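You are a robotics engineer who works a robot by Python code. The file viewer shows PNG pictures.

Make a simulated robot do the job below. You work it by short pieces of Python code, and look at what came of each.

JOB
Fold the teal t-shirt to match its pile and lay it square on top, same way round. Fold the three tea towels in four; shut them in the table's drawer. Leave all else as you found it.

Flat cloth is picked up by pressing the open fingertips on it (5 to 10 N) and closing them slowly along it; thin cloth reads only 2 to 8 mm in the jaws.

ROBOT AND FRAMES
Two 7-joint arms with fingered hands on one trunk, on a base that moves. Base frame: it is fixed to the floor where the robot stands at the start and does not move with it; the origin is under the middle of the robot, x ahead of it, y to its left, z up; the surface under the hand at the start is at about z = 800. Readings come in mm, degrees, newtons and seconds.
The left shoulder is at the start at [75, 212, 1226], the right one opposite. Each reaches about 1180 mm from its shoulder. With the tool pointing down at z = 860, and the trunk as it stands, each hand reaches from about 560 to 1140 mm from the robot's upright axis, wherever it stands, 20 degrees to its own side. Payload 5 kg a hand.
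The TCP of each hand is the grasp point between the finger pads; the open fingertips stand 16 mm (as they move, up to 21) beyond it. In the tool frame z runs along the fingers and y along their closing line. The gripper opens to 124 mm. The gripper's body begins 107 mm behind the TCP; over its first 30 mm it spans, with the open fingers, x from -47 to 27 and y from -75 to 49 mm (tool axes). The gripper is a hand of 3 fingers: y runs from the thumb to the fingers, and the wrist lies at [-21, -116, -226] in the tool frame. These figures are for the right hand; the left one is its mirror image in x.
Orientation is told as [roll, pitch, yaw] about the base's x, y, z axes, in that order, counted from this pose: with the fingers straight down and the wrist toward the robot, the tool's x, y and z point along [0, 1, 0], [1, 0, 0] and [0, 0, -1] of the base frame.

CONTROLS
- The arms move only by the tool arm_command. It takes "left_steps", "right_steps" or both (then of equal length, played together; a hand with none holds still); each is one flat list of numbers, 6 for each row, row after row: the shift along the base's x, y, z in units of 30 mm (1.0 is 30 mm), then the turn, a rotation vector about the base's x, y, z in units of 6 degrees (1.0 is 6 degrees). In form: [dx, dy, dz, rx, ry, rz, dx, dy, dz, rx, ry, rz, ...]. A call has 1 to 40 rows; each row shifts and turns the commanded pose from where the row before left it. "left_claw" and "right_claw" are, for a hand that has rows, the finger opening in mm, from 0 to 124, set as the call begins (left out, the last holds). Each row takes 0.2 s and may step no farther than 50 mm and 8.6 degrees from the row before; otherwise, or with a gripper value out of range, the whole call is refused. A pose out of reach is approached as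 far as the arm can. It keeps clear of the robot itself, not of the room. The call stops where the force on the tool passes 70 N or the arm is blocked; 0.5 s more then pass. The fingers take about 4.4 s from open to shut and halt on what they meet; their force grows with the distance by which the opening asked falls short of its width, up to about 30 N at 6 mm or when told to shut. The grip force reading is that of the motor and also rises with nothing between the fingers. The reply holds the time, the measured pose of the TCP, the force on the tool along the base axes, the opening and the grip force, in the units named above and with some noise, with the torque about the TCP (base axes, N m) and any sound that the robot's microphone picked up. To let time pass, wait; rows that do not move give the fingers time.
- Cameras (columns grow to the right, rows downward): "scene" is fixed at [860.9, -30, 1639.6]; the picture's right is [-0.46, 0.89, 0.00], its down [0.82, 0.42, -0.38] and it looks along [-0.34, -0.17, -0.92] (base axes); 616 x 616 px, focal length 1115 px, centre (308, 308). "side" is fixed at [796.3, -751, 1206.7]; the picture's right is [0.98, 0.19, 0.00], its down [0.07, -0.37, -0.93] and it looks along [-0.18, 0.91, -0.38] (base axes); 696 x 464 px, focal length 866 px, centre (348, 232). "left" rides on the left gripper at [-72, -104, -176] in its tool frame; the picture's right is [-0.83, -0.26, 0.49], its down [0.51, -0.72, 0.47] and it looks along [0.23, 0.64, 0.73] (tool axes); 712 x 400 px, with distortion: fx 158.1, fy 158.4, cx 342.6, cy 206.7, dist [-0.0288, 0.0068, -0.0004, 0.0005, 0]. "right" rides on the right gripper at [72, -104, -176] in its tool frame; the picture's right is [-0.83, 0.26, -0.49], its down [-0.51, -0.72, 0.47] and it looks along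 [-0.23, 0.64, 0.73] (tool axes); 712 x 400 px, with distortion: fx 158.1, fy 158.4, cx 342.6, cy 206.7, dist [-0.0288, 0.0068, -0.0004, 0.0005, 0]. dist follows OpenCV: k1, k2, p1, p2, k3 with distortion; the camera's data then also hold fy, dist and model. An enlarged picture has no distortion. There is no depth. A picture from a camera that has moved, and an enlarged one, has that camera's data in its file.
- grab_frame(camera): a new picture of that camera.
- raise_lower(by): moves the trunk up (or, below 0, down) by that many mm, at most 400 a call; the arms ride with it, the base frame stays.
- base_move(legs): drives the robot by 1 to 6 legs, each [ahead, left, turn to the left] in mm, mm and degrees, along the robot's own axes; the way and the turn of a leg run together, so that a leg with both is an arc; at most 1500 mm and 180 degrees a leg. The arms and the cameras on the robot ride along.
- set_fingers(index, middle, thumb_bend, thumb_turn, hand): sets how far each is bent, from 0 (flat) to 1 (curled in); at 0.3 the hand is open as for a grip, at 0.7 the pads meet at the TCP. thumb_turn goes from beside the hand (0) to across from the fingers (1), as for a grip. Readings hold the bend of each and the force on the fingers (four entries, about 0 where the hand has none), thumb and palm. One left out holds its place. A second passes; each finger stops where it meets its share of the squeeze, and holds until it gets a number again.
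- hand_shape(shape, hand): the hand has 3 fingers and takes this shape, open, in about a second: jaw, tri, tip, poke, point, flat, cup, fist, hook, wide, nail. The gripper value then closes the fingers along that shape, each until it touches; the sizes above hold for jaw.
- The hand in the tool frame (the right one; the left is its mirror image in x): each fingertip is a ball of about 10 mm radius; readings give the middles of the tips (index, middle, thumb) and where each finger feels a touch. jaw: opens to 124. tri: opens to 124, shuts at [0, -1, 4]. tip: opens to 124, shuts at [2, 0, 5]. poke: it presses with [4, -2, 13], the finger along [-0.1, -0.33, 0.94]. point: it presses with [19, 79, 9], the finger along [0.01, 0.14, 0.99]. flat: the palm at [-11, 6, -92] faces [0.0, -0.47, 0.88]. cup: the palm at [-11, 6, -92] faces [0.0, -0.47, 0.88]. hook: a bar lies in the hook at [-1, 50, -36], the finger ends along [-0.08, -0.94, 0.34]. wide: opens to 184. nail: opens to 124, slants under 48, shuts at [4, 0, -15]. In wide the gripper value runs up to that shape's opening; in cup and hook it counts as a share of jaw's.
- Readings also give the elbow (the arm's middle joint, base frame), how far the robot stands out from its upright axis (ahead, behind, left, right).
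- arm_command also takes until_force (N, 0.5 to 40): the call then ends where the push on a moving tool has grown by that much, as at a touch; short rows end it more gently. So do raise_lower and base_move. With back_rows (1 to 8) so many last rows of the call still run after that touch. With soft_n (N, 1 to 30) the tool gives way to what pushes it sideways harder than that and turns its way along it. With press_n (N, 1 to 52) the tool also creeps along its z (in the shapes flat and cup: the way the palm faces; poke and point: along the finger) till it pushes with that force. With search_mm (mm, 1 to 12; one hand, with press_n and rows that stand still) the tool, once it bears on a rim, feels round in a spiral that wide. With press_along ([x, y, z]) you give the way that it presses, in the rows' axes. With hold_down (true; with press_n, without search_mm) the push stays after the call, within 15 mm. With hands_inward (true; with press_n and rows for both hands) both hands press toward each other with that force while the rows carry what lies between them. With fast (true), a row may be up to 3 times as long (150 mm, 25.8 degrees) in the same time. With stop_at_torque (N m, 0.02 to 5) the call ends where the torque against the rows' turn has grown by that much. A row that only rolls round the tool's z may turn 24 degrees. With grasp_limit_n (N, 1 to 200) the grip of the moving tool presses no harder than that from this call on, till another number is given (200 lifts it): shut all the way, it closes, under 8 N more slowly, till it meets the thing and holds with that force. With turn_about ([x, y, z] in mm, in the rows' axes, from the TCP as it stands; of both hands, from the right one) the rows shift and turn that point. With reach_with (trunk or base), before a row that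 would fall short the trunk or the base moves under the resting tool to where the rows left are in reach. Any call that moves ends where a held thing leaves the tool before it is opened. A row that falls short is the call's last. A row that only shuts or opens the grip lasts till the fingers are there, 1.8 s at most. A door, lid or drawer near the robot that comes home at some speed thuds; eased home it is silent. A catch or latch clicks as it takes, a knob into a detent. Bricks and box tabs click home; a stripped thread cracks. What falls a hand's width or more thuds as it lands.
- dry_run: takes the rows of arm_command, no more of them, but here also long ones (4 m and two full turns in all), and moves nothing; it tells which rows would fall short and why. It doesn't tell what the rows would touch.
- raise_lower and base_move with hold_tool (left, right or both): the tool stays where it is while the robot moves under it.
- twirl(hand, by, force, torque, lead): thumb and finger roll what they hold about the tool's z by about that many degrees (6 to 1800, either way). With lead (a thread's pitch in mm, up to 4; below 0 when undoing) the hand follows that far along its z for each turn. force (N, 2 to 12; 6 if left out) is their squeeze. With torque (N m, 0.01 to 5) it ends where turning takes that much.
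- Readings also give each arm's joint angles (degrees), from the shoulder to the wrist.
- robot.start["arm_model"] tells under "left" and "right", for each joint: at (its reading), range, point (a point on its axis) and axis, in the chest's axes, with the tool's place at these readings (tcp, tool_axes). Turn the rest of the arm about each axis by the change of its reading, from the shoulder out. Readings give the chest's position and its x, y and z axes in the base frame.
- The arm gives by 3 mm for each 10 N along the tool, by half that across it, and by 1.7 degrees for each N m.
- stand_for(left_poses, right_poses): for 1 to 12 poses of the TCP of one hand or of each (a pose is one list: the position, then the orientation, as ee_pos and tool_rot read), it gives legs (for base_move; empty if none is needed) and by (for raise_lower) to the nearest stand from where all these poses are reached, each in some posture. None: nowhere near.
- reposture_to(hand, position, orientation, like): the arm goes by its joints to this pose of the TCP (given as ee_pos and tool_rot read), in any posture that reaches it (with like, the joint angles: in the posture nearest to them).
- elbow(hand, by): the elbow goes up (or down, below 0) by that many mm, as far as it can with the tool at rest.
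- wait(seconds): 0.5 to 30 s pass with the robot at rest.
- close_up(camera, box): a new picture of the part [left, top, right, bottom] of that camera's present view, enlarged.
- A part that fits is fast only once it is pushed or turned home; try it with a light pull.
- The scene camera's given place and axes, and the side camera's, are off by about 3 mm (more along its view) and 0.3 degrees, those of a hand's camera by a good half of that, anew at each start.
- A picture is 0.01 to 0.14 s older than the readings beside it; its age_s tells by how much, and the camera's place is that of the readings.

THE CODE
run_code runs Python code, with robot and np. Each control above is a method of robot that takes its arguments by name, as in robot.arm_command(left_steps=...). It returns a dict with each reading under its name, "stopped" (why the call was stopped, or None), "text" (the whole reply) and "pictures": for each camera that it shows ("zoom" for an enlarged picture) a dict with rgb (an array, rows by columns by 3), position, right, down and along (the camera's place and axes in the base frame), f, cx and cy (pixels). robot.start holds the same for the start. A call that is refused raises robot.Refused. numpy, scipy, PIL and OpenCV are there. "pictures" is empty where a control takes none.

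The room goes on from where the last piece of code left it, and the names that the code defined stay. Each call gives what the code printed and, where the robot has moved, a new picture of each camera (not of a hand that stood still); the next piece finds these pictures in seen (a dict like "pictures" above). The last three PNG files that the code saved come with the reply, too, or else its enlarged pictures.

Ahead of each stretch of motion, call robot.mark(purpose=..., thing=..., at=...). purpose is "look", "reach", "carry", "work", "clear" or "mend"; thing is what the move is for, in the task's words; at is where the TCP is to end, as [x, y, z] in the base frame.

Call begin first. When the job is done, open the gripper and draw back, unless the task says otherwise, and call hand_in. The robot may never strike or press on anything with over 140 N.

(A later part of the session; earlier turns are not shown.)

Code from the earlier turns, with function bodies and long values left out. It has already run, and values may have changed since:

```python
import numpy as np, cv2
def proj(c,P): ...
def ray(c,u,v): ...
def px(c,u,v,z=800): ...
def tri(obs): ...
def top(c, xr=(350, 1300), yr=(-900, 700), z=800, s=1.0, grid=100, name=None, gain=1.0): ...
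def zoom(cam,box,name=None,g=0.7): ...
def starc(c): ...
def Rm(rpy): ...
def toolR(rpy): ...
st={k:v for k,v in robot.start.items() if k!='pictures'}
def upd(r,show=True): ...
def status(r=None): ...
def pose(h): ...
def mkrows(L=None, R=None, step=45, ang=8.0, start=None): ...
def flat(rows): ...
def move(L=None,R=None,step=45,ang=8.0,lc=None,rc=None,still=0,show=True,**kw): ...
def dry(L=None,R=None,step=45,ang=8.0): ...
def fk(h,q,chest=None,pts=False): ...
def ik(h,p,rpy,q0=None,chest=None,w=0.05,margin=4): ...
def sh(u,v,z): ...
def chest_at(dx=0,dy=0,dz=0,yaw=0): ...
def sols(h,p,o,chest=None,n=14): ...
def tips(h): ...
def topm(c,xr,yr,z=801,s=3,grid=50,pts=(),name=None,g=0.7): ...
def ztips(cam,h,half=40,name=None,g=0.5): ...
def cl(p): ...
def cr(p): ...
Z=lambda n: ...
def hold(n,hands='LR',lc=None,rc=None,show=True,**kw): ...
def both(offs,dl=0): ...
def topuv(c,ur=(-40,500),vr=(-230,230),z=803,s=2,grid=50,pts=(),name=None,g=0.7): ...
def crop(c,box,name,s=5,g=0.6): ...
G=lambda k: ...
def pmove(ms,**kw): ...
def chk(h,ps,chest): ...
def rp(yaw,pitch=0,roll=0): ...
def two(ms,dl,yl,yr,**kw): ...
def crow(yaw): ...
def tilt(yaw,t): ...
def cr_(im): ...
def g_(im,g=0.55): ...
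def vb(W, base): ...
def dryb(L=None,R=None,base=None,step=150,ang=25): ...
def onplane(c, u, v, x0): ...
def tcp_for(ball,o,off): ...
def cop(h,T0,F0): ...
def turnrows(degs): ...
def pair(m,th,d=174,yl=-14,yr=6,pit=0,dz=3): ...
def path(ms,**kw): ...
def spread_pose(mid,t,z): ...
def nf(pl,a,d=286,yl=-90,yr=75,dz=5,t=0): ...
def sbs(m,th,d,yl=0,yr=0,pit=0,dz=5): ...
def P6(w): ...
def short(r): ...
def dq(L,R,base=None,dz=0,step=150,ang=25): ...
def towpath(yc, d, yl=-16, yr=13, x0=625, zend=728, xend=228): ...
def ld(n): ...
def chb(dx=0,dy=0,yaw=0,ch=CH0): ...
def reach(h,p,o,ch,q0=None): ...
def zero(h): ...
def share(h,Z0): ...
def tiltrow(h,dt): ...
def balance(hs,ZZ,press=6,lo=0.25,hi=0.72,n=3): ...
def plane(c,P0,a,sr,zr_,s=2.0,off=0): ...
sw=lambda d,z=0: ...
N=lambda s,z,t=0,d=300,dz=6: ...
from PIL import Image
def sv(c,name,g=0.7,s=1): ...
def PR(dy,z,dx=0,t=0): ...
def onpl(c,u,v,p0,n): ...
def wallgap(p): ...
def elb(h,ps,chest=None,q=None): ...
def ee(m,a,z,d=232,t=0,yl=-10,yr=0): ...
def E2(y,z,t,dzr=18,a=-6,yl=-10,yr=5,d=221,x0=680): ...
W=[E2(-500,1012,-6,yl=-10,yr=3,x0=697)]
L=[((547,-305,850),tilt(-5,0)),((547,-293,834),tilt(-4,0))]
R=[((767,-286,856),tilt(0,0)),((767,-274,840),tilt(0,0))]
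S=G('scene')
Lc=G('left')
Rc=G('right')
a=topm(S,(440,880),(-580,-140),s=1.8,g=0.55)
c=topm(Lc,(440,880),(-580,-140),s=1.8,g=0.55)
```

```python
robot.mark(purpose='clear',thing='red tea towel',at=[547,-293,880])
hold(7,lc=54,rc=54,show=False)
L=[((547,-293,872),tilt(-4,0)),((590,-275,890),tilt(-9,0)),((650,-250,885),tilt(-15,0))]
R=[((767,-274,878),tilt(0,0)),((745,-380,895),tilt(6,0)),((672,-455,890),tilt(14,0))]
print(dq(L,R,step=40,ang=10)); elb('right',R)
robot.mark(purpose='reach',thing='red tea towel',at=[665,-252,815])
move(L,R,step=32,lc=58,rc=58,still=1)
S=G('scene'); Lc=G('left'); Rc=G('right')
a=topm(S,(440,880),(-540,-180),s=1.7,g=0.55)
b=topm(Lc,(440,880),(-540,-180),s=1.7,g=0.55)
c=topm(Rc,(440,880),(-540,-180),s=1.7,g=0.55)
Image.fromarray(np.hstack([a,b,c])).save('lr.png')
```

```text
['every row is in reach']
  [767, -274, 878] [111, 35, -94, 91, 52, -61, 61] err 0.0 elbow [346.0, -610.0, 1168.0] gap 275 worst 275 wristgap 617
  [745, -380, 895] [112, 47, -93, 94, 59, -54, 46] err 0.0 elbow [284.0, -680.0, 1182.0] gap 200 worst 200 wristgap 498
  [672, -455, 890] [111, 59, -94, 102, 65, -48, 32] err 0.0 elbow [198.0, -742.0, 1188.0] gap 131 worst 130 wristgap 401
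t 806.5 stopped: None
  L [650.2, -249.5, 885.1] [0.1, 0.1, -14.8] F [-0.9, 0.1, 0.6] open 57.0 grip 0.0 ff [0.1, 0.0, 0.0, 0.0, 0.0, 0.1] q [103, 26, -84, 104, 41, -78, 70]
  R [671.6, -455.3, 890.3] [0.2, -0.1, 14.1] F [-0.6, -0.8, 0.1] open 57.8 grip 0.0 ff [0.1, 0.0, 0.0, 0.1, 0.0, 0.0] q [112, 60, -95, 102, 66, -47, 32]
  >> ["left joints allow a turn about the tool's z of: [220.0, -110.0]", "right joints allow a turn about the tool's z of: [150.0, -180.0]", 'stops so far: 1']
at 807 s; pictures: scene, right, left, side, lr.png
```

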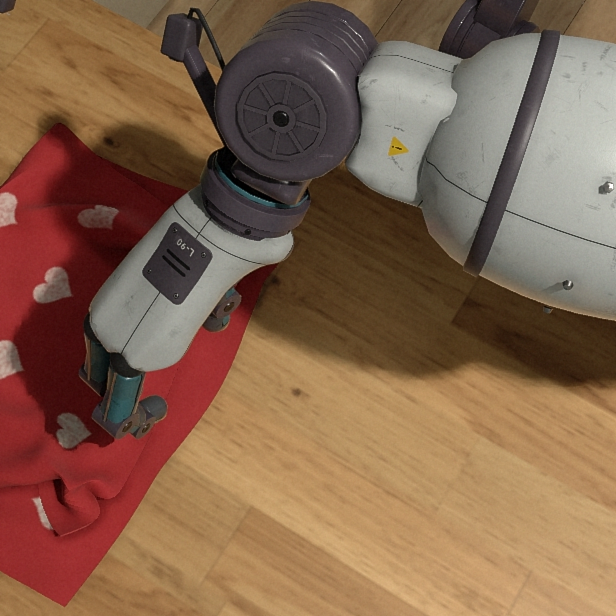

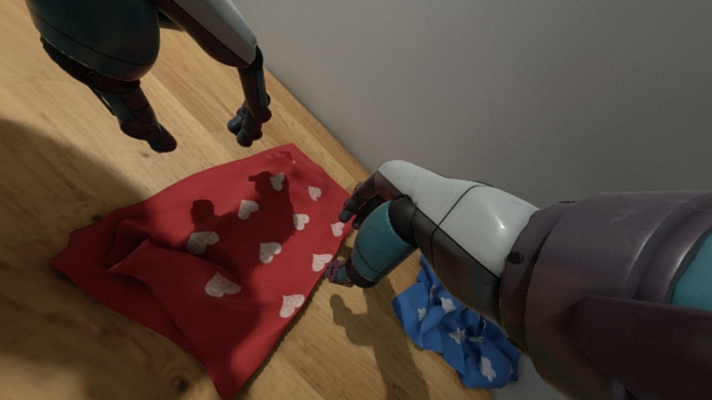

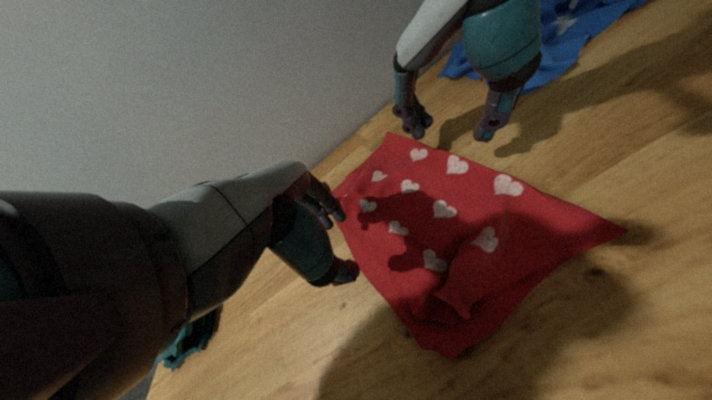

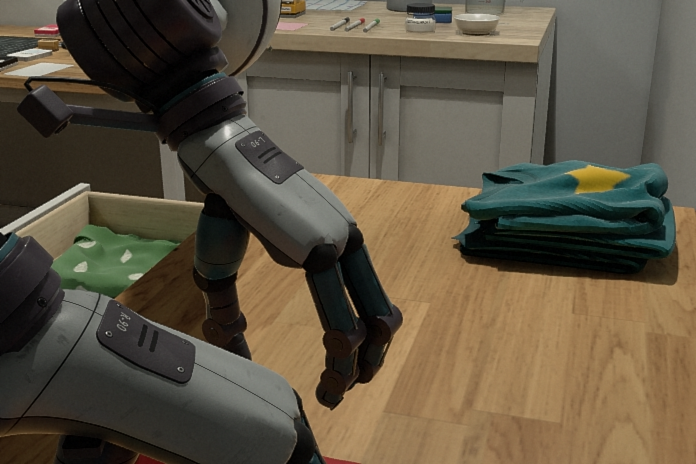

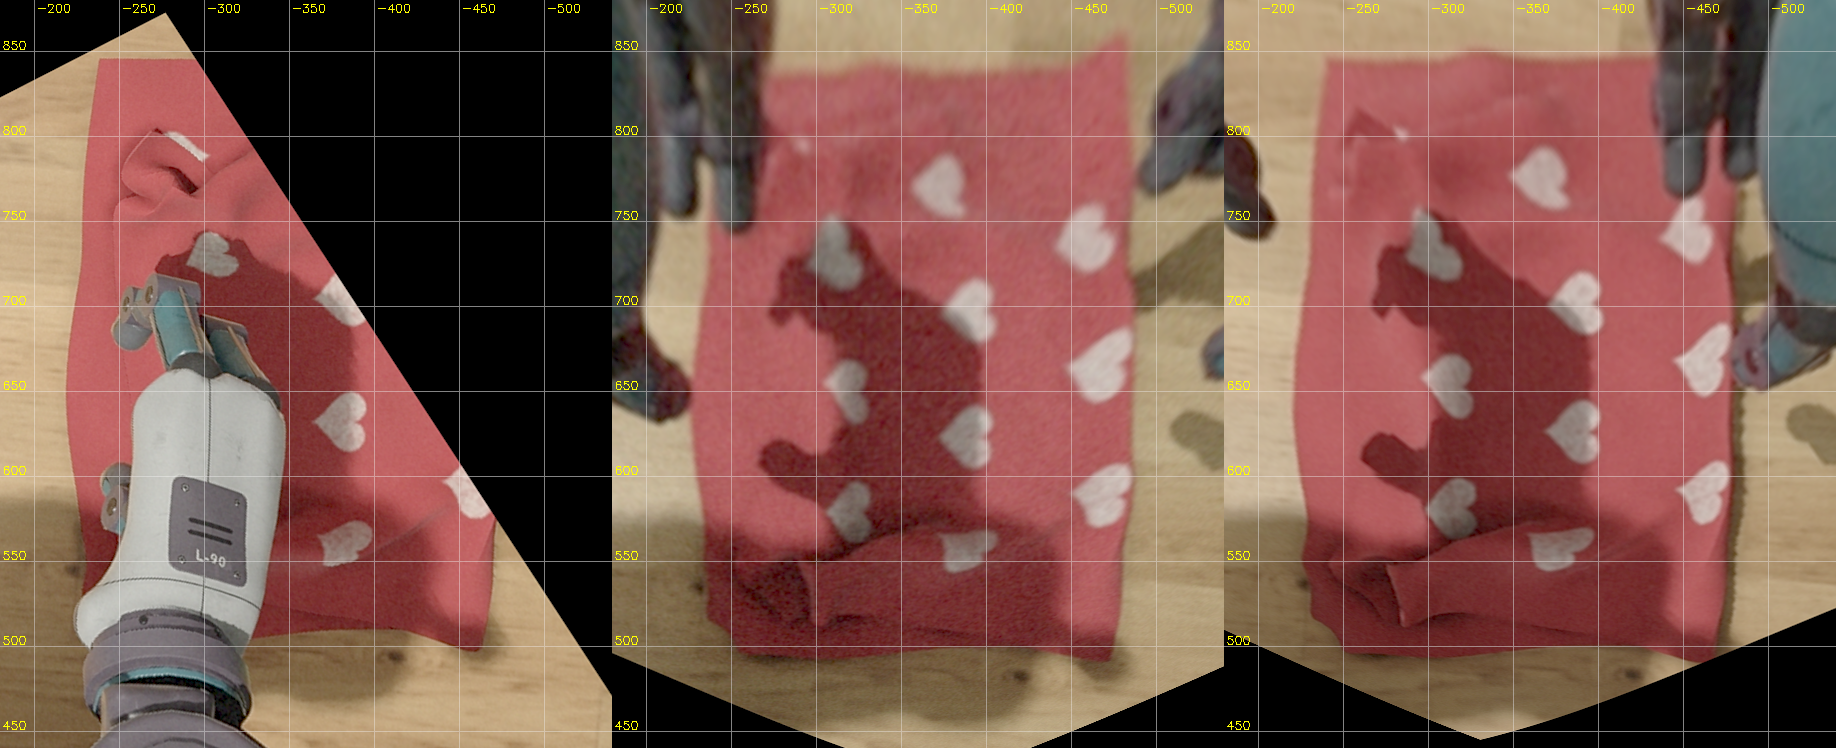

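```python
z=zoom('scene',[0,450,150,600],'z1.png',0.5)
z=zoom('left',[380,220,540,360],'z2.png',0.4)
z=zoom('right',[50,200,230,340],'z3.png',0.4)
```

```text
at 807 s; pictures: z1.png, z2.png, z3.png
```

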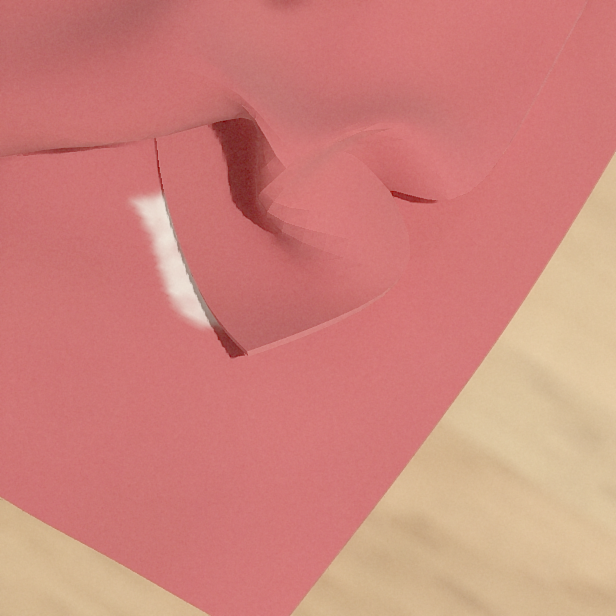

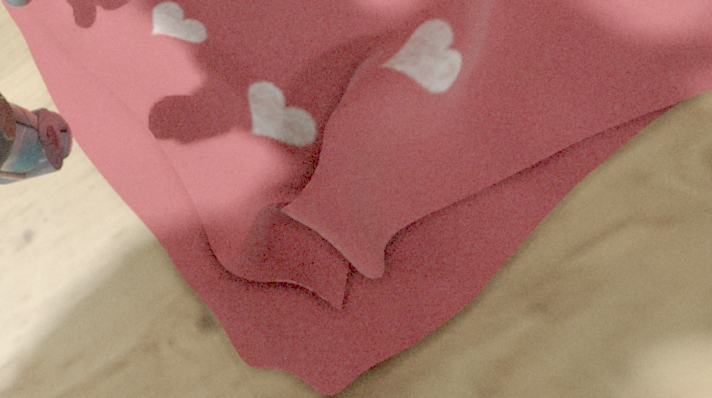

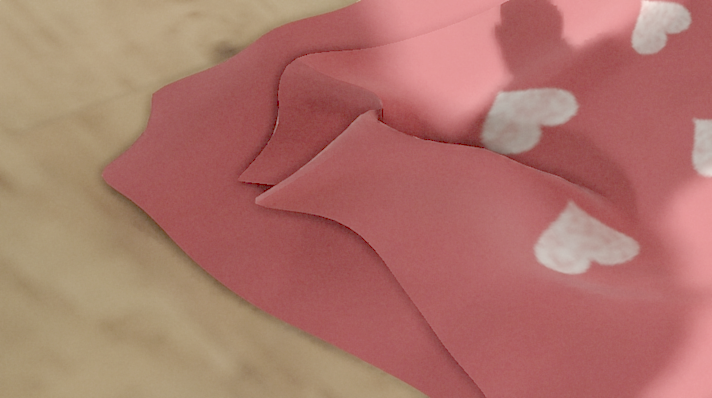

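```python
L=[((668,-264,845),tilt(-16,-1)),((668,-264,821),tilt(-16,-1))]
R=[((671,-455,851),tilt(14,-0.3)),((671,-455,828),tilt(14,-0.3))]
print(dq(L,R))
move(L,R,step=24,show=False)
hold(5,press_n=8)
S=G('scene'); Lc=G('left'); Rc=G('right')
tl=[t[:2] for t in tips('left')]; tr=[t[:2] for t in tips('right')]
zl=zoom('left',[290,170,450,320],'z2.png',0.45)
zr=zoom('right',[270,170,430,320],'z1.png',0.45)
z=zoom('scene',[70,290,280,500],'z3.png',0.5)
```

```text
['every row is in reach']
  >> ["left joints allow a turn about the tool's z of: [210.0, -120.0]", "right joints allow a turn about the tool's z of: [150.0, -180.0]", 'stops so far: 1']
t 809.3 stopped: None
  L [667.9, -264.3, 814.8] [0.1, -1.0, -16.2] F [-0.2, 0.7, 7.0] open 57.5 grip 0.1 ff [0.0, 0.0, 0.0, 0.1, 0.0, 0.0] q [98, 24, -87, 97, 36, -72, 70]
  R [671.5, -454.7, 820.7] [0.1, -0.4, 14.0] F [-0.8, -1.1, 8.4] open 57.8 grip 0.1 ff [0.0, 0.1, 0.1, 0.1, 0.0, 0.0] q [106, 58, -96, 99, 60, -42, 35]
  >> ['stops so far: 1']
at 809 s; pictures: scene, right, left, side, z2.png, z1.png, z3.png
```

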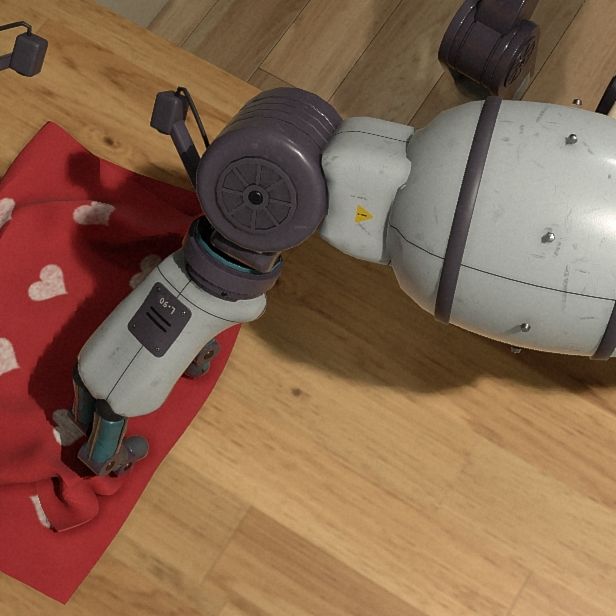

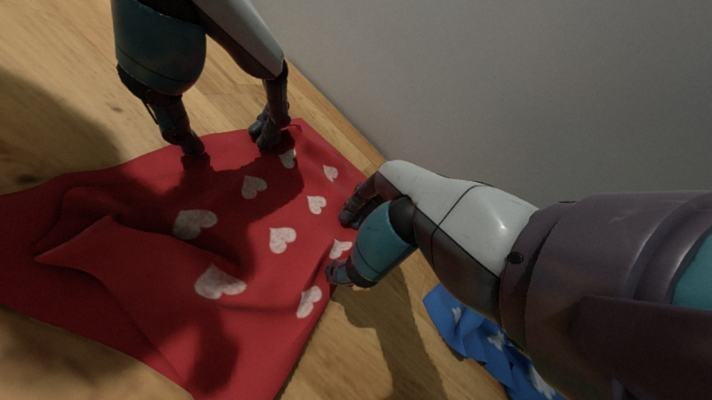

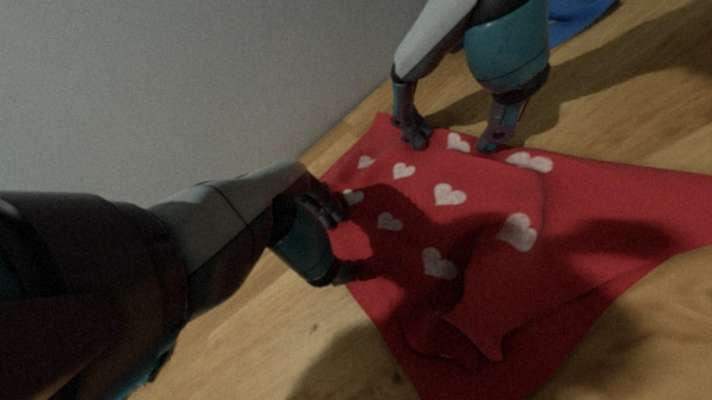

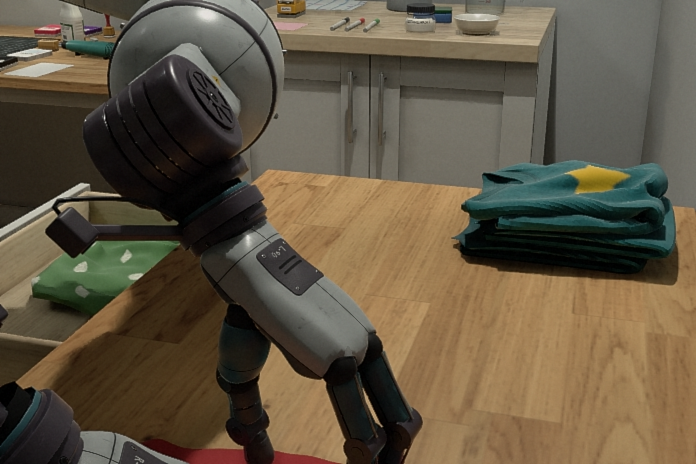

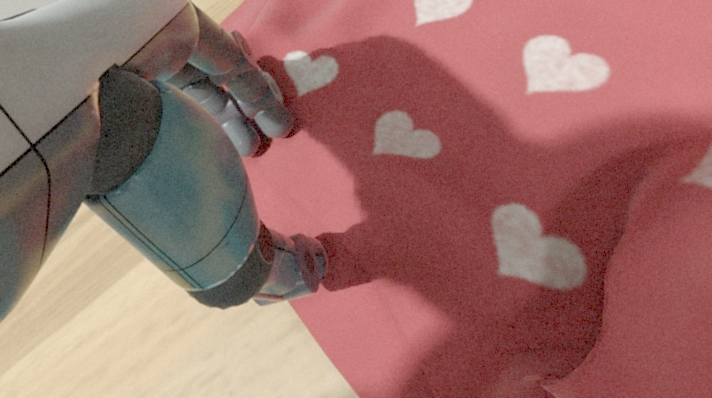

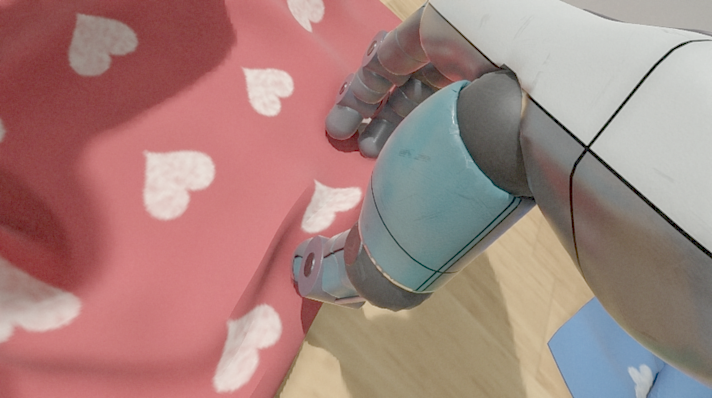

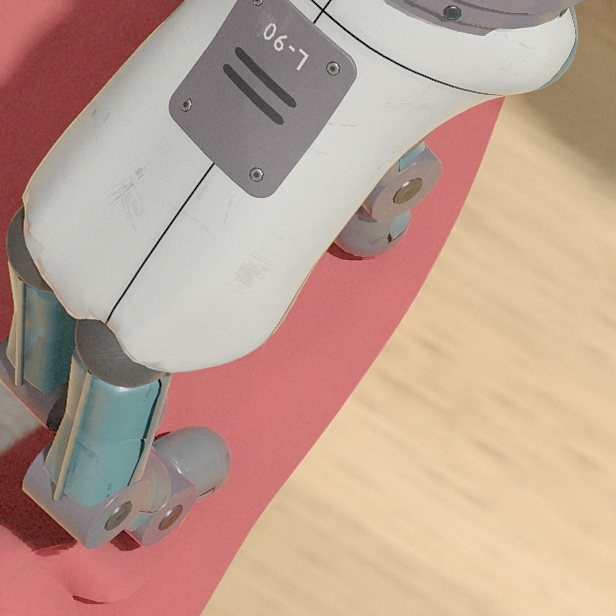

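```python
hold(10,lc=0,rc=0,press_n=8)
print(st['left_fingertips'],st['right_fingertips'])
pl,ol=pose('left'); pr,orr=pose('right')
robot.mark(purpose='work',thing='red tea towel',at=[660,-200,1010])
move([(pl+[0,0,60],ol)],[(pr+[0,0,60],orr)],step=20)
print(st['left_fingertips'],st['right_fingertips'])
z=zoom('scene',[0,200,330,600],'z3.png',0.5)
```

```text
t 814.6 stopped: None
  L [668.2, -265.1, 818.1] [0.0, -1.4, -16.1] F [-8.4, -2.2, 11.8] open 0.0 grip 29.6 ff [0.0, 0.0, 0.0, 0.0, 0.0, 0.0] q [98, 24, -86, 98, 35, -72, 70]
  R [671.7, -453.3, 823.0] [0.1, -0.4, 14.1] F [-0.3, 1.0, 7.4] open 0.0 grip 30.0 ff [0.0, 0.1, 0.0, 0.0, 0.1, 0.0] q [107, 58, -96, 99, 60, -42, 35]
  >> ['stops so far: 1']
[[-9.0, 6.0, 5.9], [13.2, 3.4, 4.8], [1.1, -11.5, 3.0]] [[9.5, 1.0, 4.2], [-14.8, 6.9, 5.5], [-0.3, -16.3, 2.5]]
t 815.7 stopped: None
  L [667.5, -264.3, 873.0] [0.1, -1.2, -16.1] F [-0.5, -2.7, 0.1] open 0.0 grip 29.6 ff [0.0, 0.1, 0.1, 0.0, 0.0, 0.0] q [101, 24, -84, 100, 39, -76, 68]
  R [671.0, -454.2, 877.8] [0.2, -0.1, 14.0] F [-0.9, 1.7, -0.2] open 0.0 grip 30.2 ff [0.0, 0.1, 0.1, 0.1, 0.0, 0.0] q [110, 59, -94, 102, 64, -47, 32]
  >> ["left joints allow a turn about the tool's z of: [210.0, -120.0]", "right joints allow a turn about the tool's z of: [150.0, -180.0]", 'stops so far: 1']
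[[-9.0, 6.0, 5.9], [18.5, 1.0, 3.6], [1.7, -10.4, 3.3]] [[8.6, 1.1, 5.1], [-15.2, 4.0, 3.5], [-0.9, -16.6, 3.6]]
at 816 s; pictures: scene, right, left, side, z3.png
```

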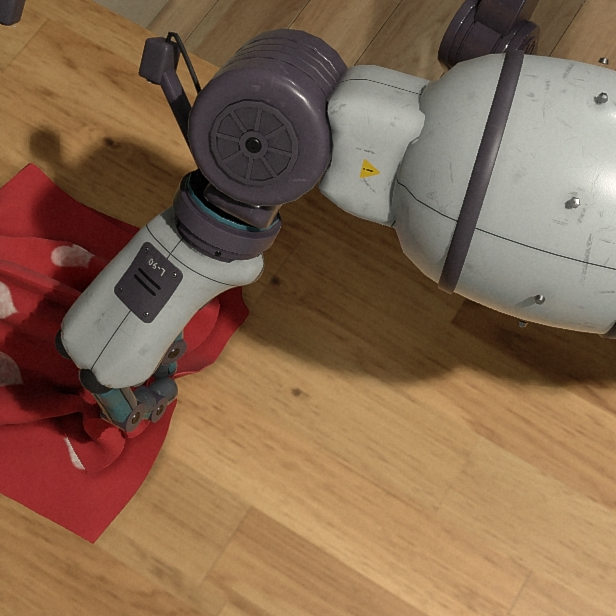

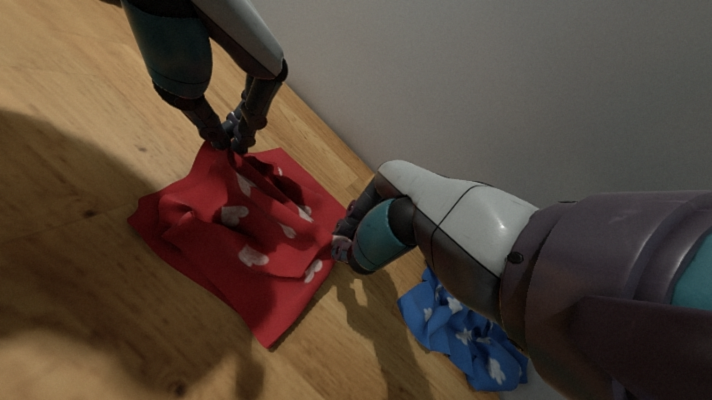

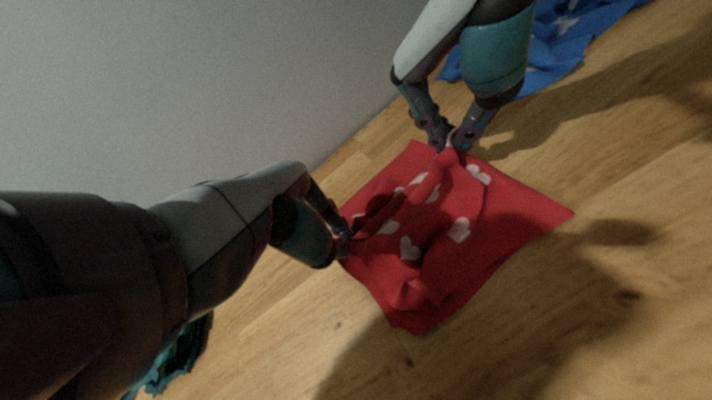

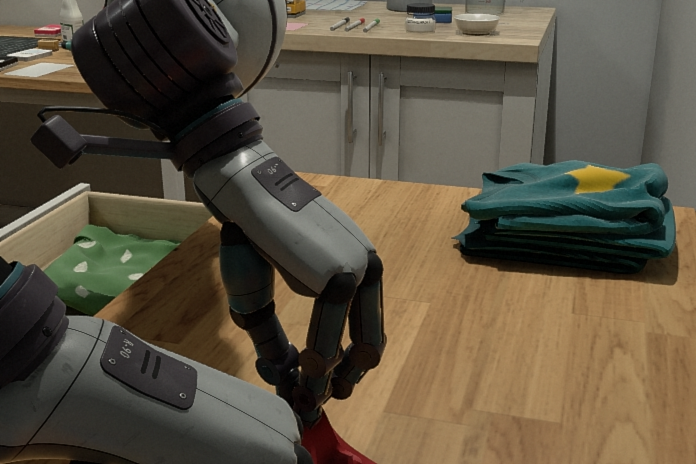

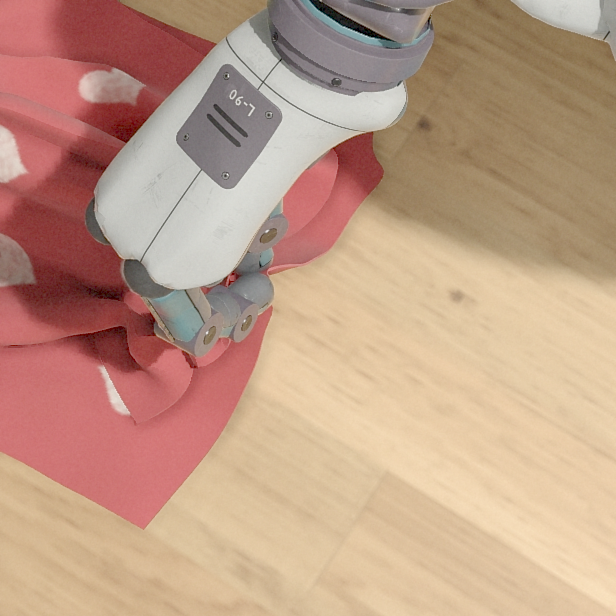

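```python
pl,ol=pose('left'); pr,orr=pose('right')
r=upd(robot.raise_lower(by=142))
print([l for l in r['text'].split('\n') if l.startswith(('robot x','stops','stopped','the ','right_elbow','left_elbow','chest','trunk'))], wallgap(st['right_elbow']))
print(st['left_fingertips'],st['right_fingertips'])
z=zoom('scene',[0,100,400,500],'z3.png',0.5)
zl=zoom('left',[290,120,520,340],'z2.png',0.45)
zr=zoom('right',[160,120,400,340],'z1.png',0.45)
```

```text
t 818.1 stopped: None
  L [667.8, -264.8, 1009.2] [0.0, -0.8, -16.0] F [-0.1, -2.0, -0.6] open 0.0 grip 29.7 ff [0.0, 0.0, 0.0, 0.1, 0.0, 0.0] q [62, 14, -57, 88, 26, -81, 45]
  R [670.4, -453.7, 1011.7] [0.4, 0.3, 14.1] F [-1.1, 1.8, -1.3] open 0.0 grip 29.1 ff [0.0, 0.1, 0.0, 0.1, 0.0, 0.0] q [66, 49, -60, 89, 60, -59, 17]
['left_elbow: [338.1, 156.0, 1120.0]', 'right_elbow: [160.0, -684.0, 1216.0]', 'trunk travel left (down, up): [-561.0, 3.0]', 'robot x, y, heading: [-93.0, -106.3, -5.3]', 'chest position: [-102.9, -105.6, 1379.1]', 'chest axes: [[0.9869, -0.0932, -0.1316], [0.0941, 0.9956, 0.0003], [0.1309, -0.0127, 0.9913]]', 'stops so far: 1'] 184.393683
[[-8.2, 5.7, 6.3], [18.5, 1.0, 3.6], [1.7, -10.4, 3.3]] [[9.5, 1.8, 5.3], [-15.2, 4.0, 3.5], [-0.9, -16.6, 3.6]]
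at 819 s; pictures: scene, right, left, side, z3.png, z2.png, z1.png
```

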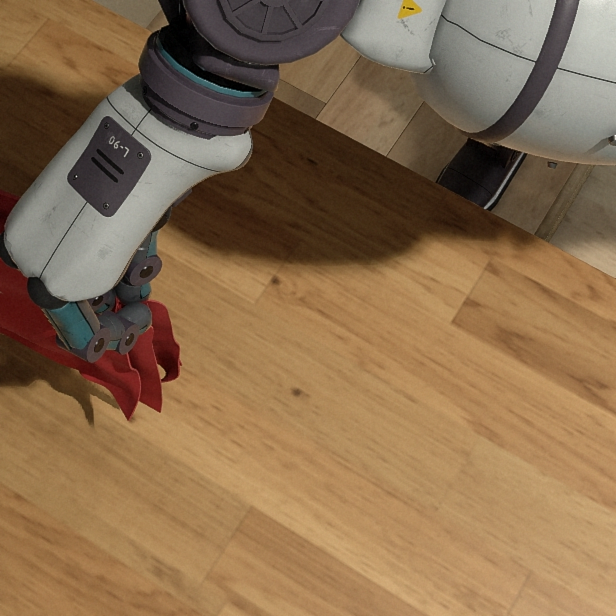

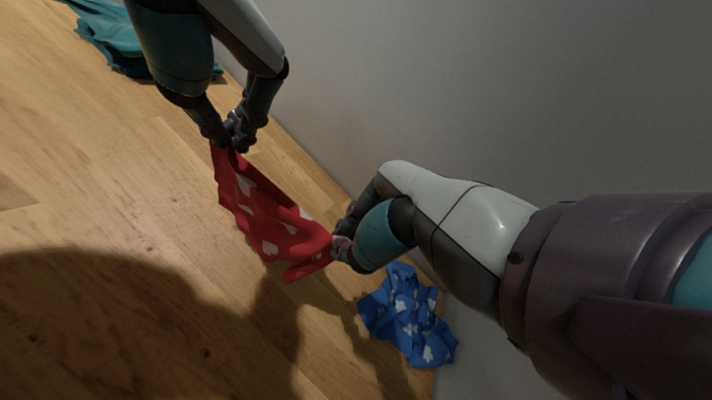

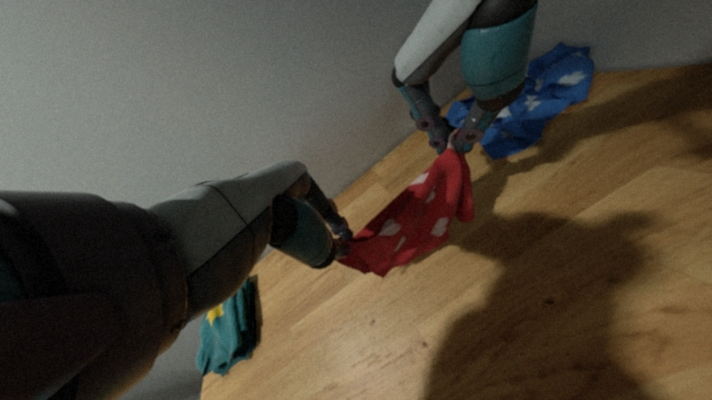

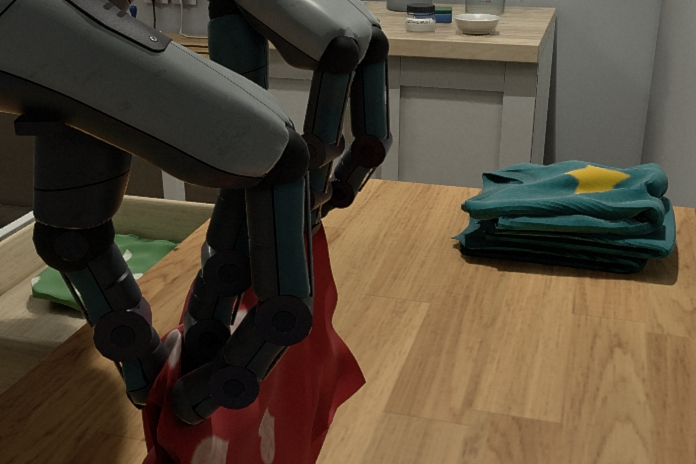

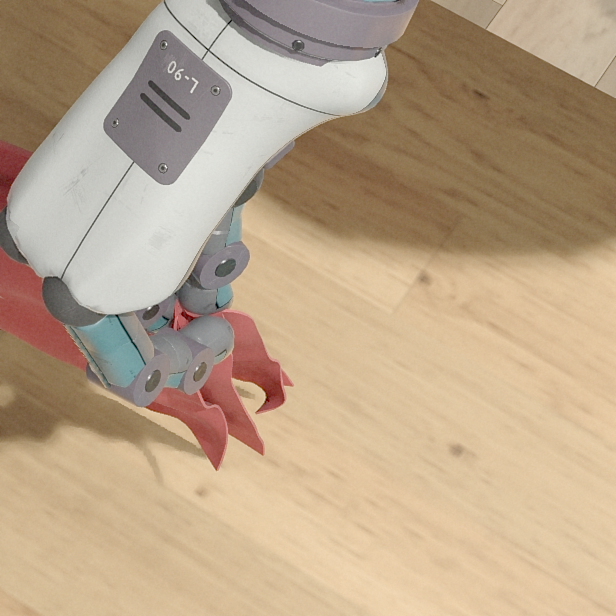

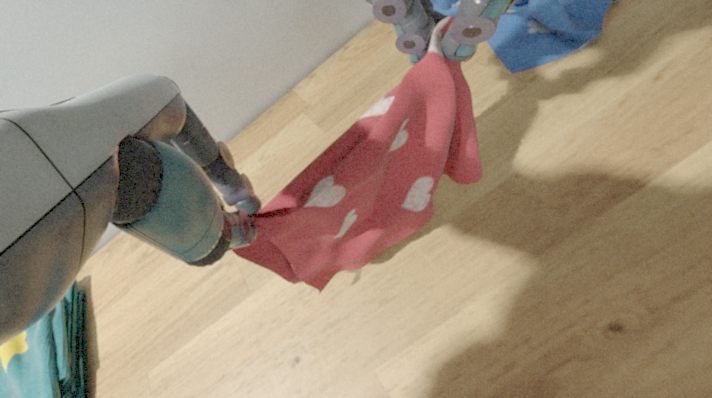

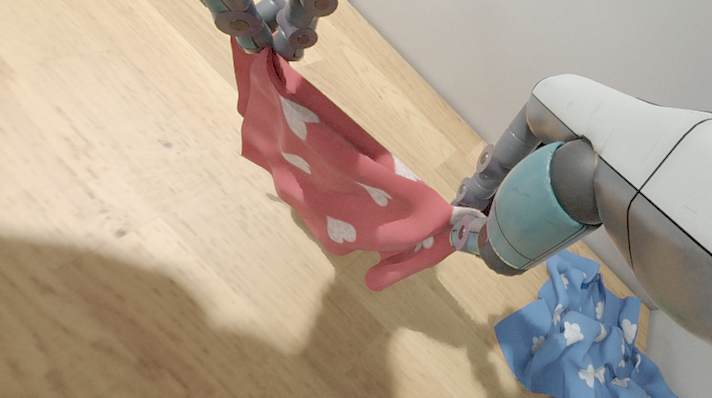

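```python
d=187
yc=87
def TP(x,z,dl=0,yl=-15,yr=14,yc=yc,d=d):
    l,r=sbs((x,yc+(420-x)*0.092,z),-5.3,d,yl,yr)
    return (l[0]+[0,0,dl],l[1]),r
W0=[sbs((662,-200,1012),-2.5,d,-15,14),TP(640,1010)]
W1=[TP(610,980),TP(560,945),TP(490,898),TP(420,868),TP(352,822),TP(300,770,8),TP(232,732,16)]
W=W0+W1
print(dq([w[0] for w in W],[w[1] for w in W],step=60,ang=10))
elb('right',[w[1] for w in W]); elb('left',[w[0] for w in W])
```

```text
['every row is in reach']
  [658.0, -293.0, 1017.0] [67, 39, -63, 97, 46, -68, 36] err 0.0 elbow [215.0, -624.0, 1188.0] gap 249 worst 228 wristgap 565
  [631.0, -26.0, 1015.0] [69, 14, -69, 93, 32, -81, 55] err 0.0 elbow [306.0, -444.0, 1159.0] gap 437 worst 415 wristgap 834
  [601.0, -24.0, 985.0] [66, 16, -71, 96, 29, -82, 57] err 0.0 elbow [292.0, -452.0, 1139.0] gap 428 worst 409 wristgap 834
  [551.0, -19.0, 950.0] [62, 17, -73, 102, 25, -83, 61] err 0.0 elbow [271.0, -462.0, 1112.0] gap 416 worst 400 wristgap 834
  [481.0, -13.0, 903.0] [57, 19, -77, 108, 18, -85, 67] err 0.0 elbow [240.0, -472.0, 1078.0] gap 403 worst 394 wristgap 834
  [411.0, -6.0, 873.0] [52, 20, -81, 114, 13, -88, 71] err 0.0 elbow [212.0, -476.0, 1051.0] gap 396 worst 391 wristgap 834
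  [343.0, 0.0, 827.0] [47, 20, -86, 117, 5, -88, 75] err 0.0 elbow [177.0, -477.0, 1020.0] gap 392 worst 391 wristgap 834
  [291.0, 5.0, 775.0] [42, 20, -90, 116, -2, -87, 79] err 0.0 elbow [144.0, -475.0, 996.0] gap 391 worst 391 wristgap 834
  [223.0, 11.0, 737.0] [37, 20, -95, 116, -9, -88, 83] err 0.0 elbow [107.0, -470.0, 973.0] gap 392 worst 391 wristgap 834
  [666.0, -107.0, 1012.0] [58, 30, -52, 98, 35, -78, 38] err 0.0 elbow [300.0, 287.0, 1123.0] gap 1164 worst 577 wristgap 851
  [649.0, 160.0, 1010.0] [49, 56, -42, 102, 55, -64, 20] err 0.1 elbow [183.0, 465.0, 1179.0] gap 1331 worst 721 wristgap 1120
  [619.0, 163.0, 980.0] [45, 58, -42, 105, 53, -61, 22] err 0.0 elbow [157.0, 479.0, 1177.0] gap 1343 worst 713 wristgap 1120
  [569.0, 167.0, 945.0] [38, 63, -42, 111, 49, -57, 27] err 0.0 elbow [120.0, 502.0, 1182.0] gap 1361 worst 702 wristgap 1120
  [499.0, 174.0, 898.0] [28, 68, -42, 117, 42, -50, 34] err 0.0 elbow [73.0, 527.0, 1197.0] gap 1382 worst 691 wristgap 1120
  [429.0, 180.0, 868.0] [19, 73, -42, 123, 33, -45, 44] err 0.0 elbow [36.0, 547.0, 1225.0] gap 1399 worst 683 wristgap 1120
  [361.0, 186.0, 822.0] [8, 76, -42, 126, 19, -40, 54] err 0.1 elbow [7.0, 557.0, 1238.0] gap 1406 worst 680 wristgap 1120
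  [309.0, 191.0, 778.0] [-1, 76, -42, 126, 7, -37, 62] err 0.0 elbow [-15.0, 558.0, 1232.0] gap 1405 worst 680 wristgap 1120
  [241.0, 197.0, 748.0] [-13, 76, -40, 127, -9, -36, 74] err 0.1 elbow [-41.0, 563.0, 1240.0] gap 1407 worst 679 wristgap 1120
at 822 s; pictures: scene, side
```

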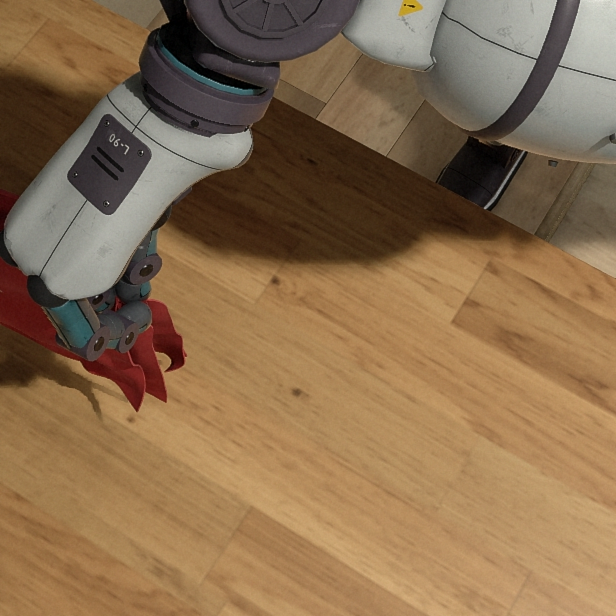

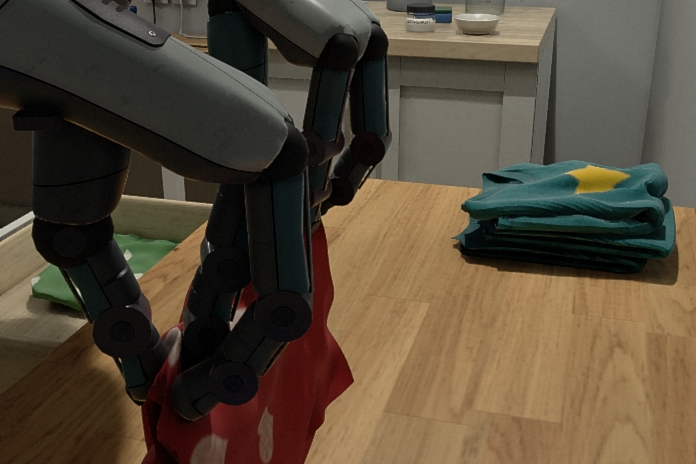

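```python
W0=[sbs((655,-200,1014),-2.5,d,-15,14),TP(630,1012)]
robot.mark(purpose='carry',thing='red tea towel',at=[241,197,748])
move([w[0] for w in W0],[w[1] for w in W0],step=30,still=2,show=False)
Wa=[TP(608,980),TP(560,945),TP(490,898),TP(425,868)]
move([w[0] for w in Wa],[w[1] for w in Wa],step=20,still=1)
S=G('scene')
a=topm(S,(380,700),(-100,280),s=2.4,g=0.55,name='lr.png')
zl=zoom('left',[290,120,520,340],'z2.png',0.45)
zd=zoom('side',[60,130,400,360],'z1.png',0.5)
```

```text
>> ["left joints allow a turn about the tool's z of: [190.0, -150.0]", "right joints allow a turn about the tool's z of: [130.0, -200.0]", 'stops so far: 1']
t 829.5 stopped: None
  L [433.9, 179.2, 868.7] [0.1, 0.2, -20.1] F [-0.5, -0.4, 0.4] open 0.0 grip 30.0 ff [0.0, 0.0, 0.0, 0.1, 0.1, 0.1] q [18, 72, -41, 122, 34, -46, 42]
  R [416.9, -7.0, 872.7] [-0.3, -0.3, 8.9] F [-0.6, -0.2, 0.2] open 0.0 grip 29.8 ff [0.1, 0.1, 0.0, 0.1, 0.1, 0.0] q [53, 20, -81, 114, 13, -87, 71]
  >> ["left joints allow a turn about the tool's z of: [210.0, -130.0]", "right joints allow a turn about the tool's z of: [40.0, -250.0]", 'stops so far: 1']
at 830 s; pictures: scene, right, left, side, lr.png, z2.png, z1.png
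```

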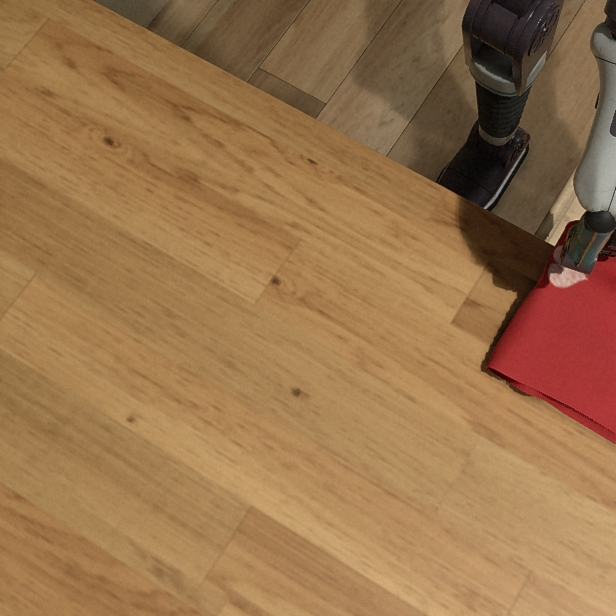

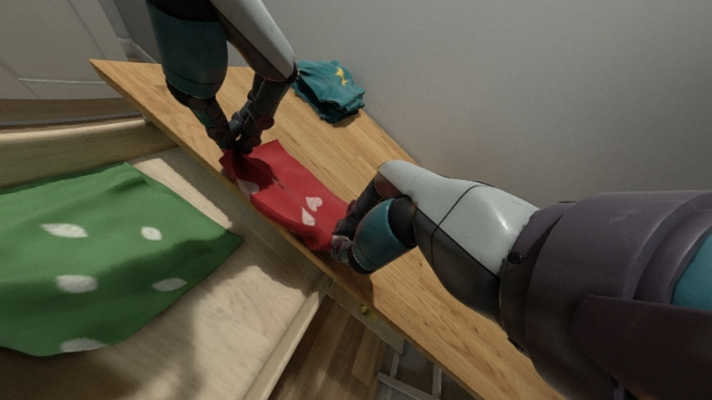

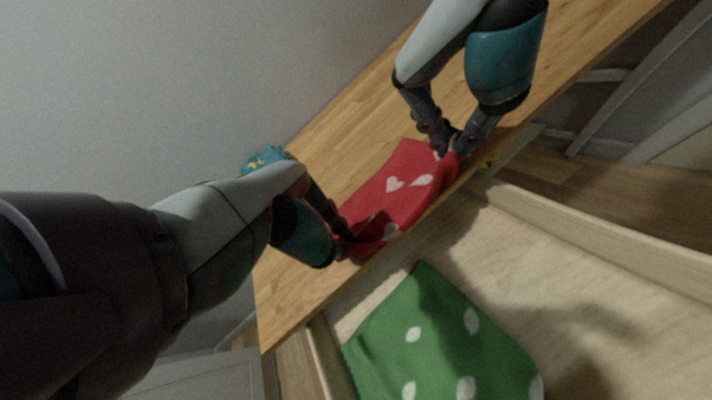

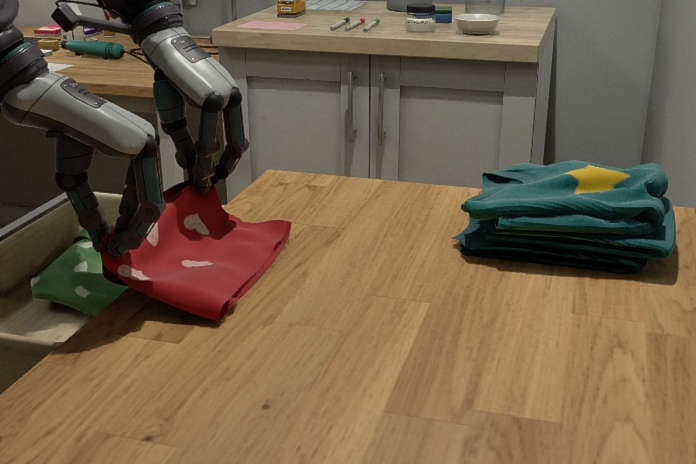

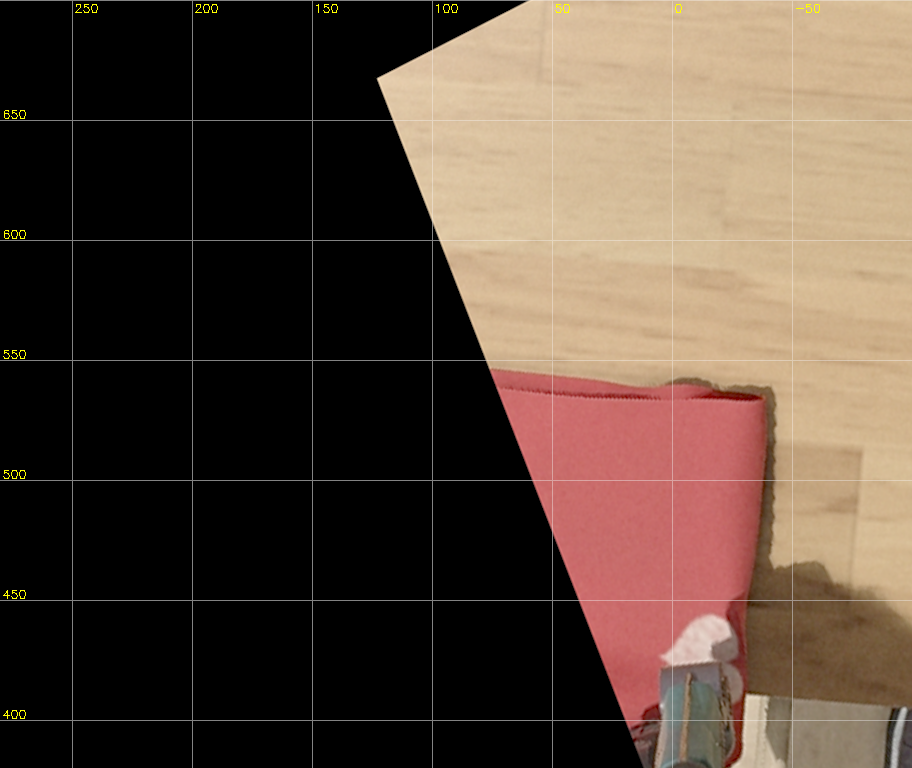

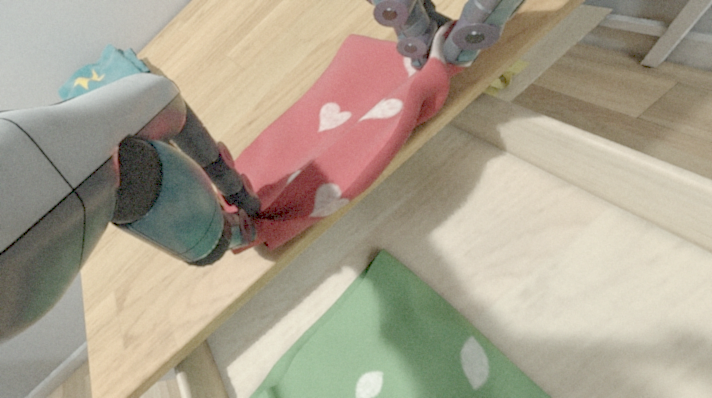

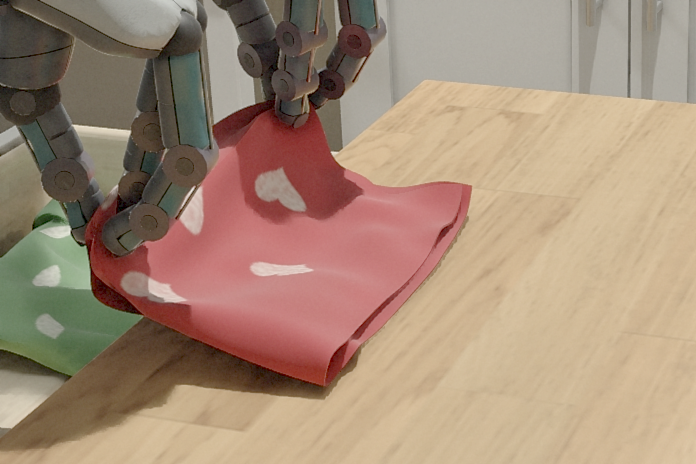

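```python
Wb=[TP(352,822),TP(300,770,8),TP(232,734,14)]
move([w[0] for w in Wb],[w[1] for w in Wb],step=16,still=2)
zd=zoom('side',[0,160,260,380],'z1.png',0.5)
Lc=G('left'); Rc=G('right')
b=topm(Lc,(130,450),(-80,400),z=700,s=1.9,g=0.55); c=topm(Rc,(130,450),(-80,400),z=700,s=1.9,g=0.55)
Image.fromarray(np.hstack([b,c])).save('lr.png')
```

```text
t 833.3 stopped: None
  L [240.3, 197.9, 747.2] [0.0, 0.2, -20.5] F [-0.3, -0.5, 0.4] open 0.0 grip 29.6 ff [0.0, 0.0, 0.0, 0.0, 0.1, 0.0] q [-13, 76, -39, 127, -8, -36, 72]
  R [223.0, 11.7, 739.7] [0.2, -0.2, 8.9] F [-0.5, -0.1, 0.1] open 0.0 grip 29.9 ff [0.0, 0.0, 0.0, 0.0, 0.0, 0.1] q [38, 20, -96, 116, -9, -88, 83]
  >> ["left joints allow a turn about the tool's z of: [30.0, -110.0]", "right joints allow a turn about the tool's z of: [60.0, -100.0]", 'stops so far: 1']
at 833 s; pictures: scene, right, left, side, z1.png, lr.png
```

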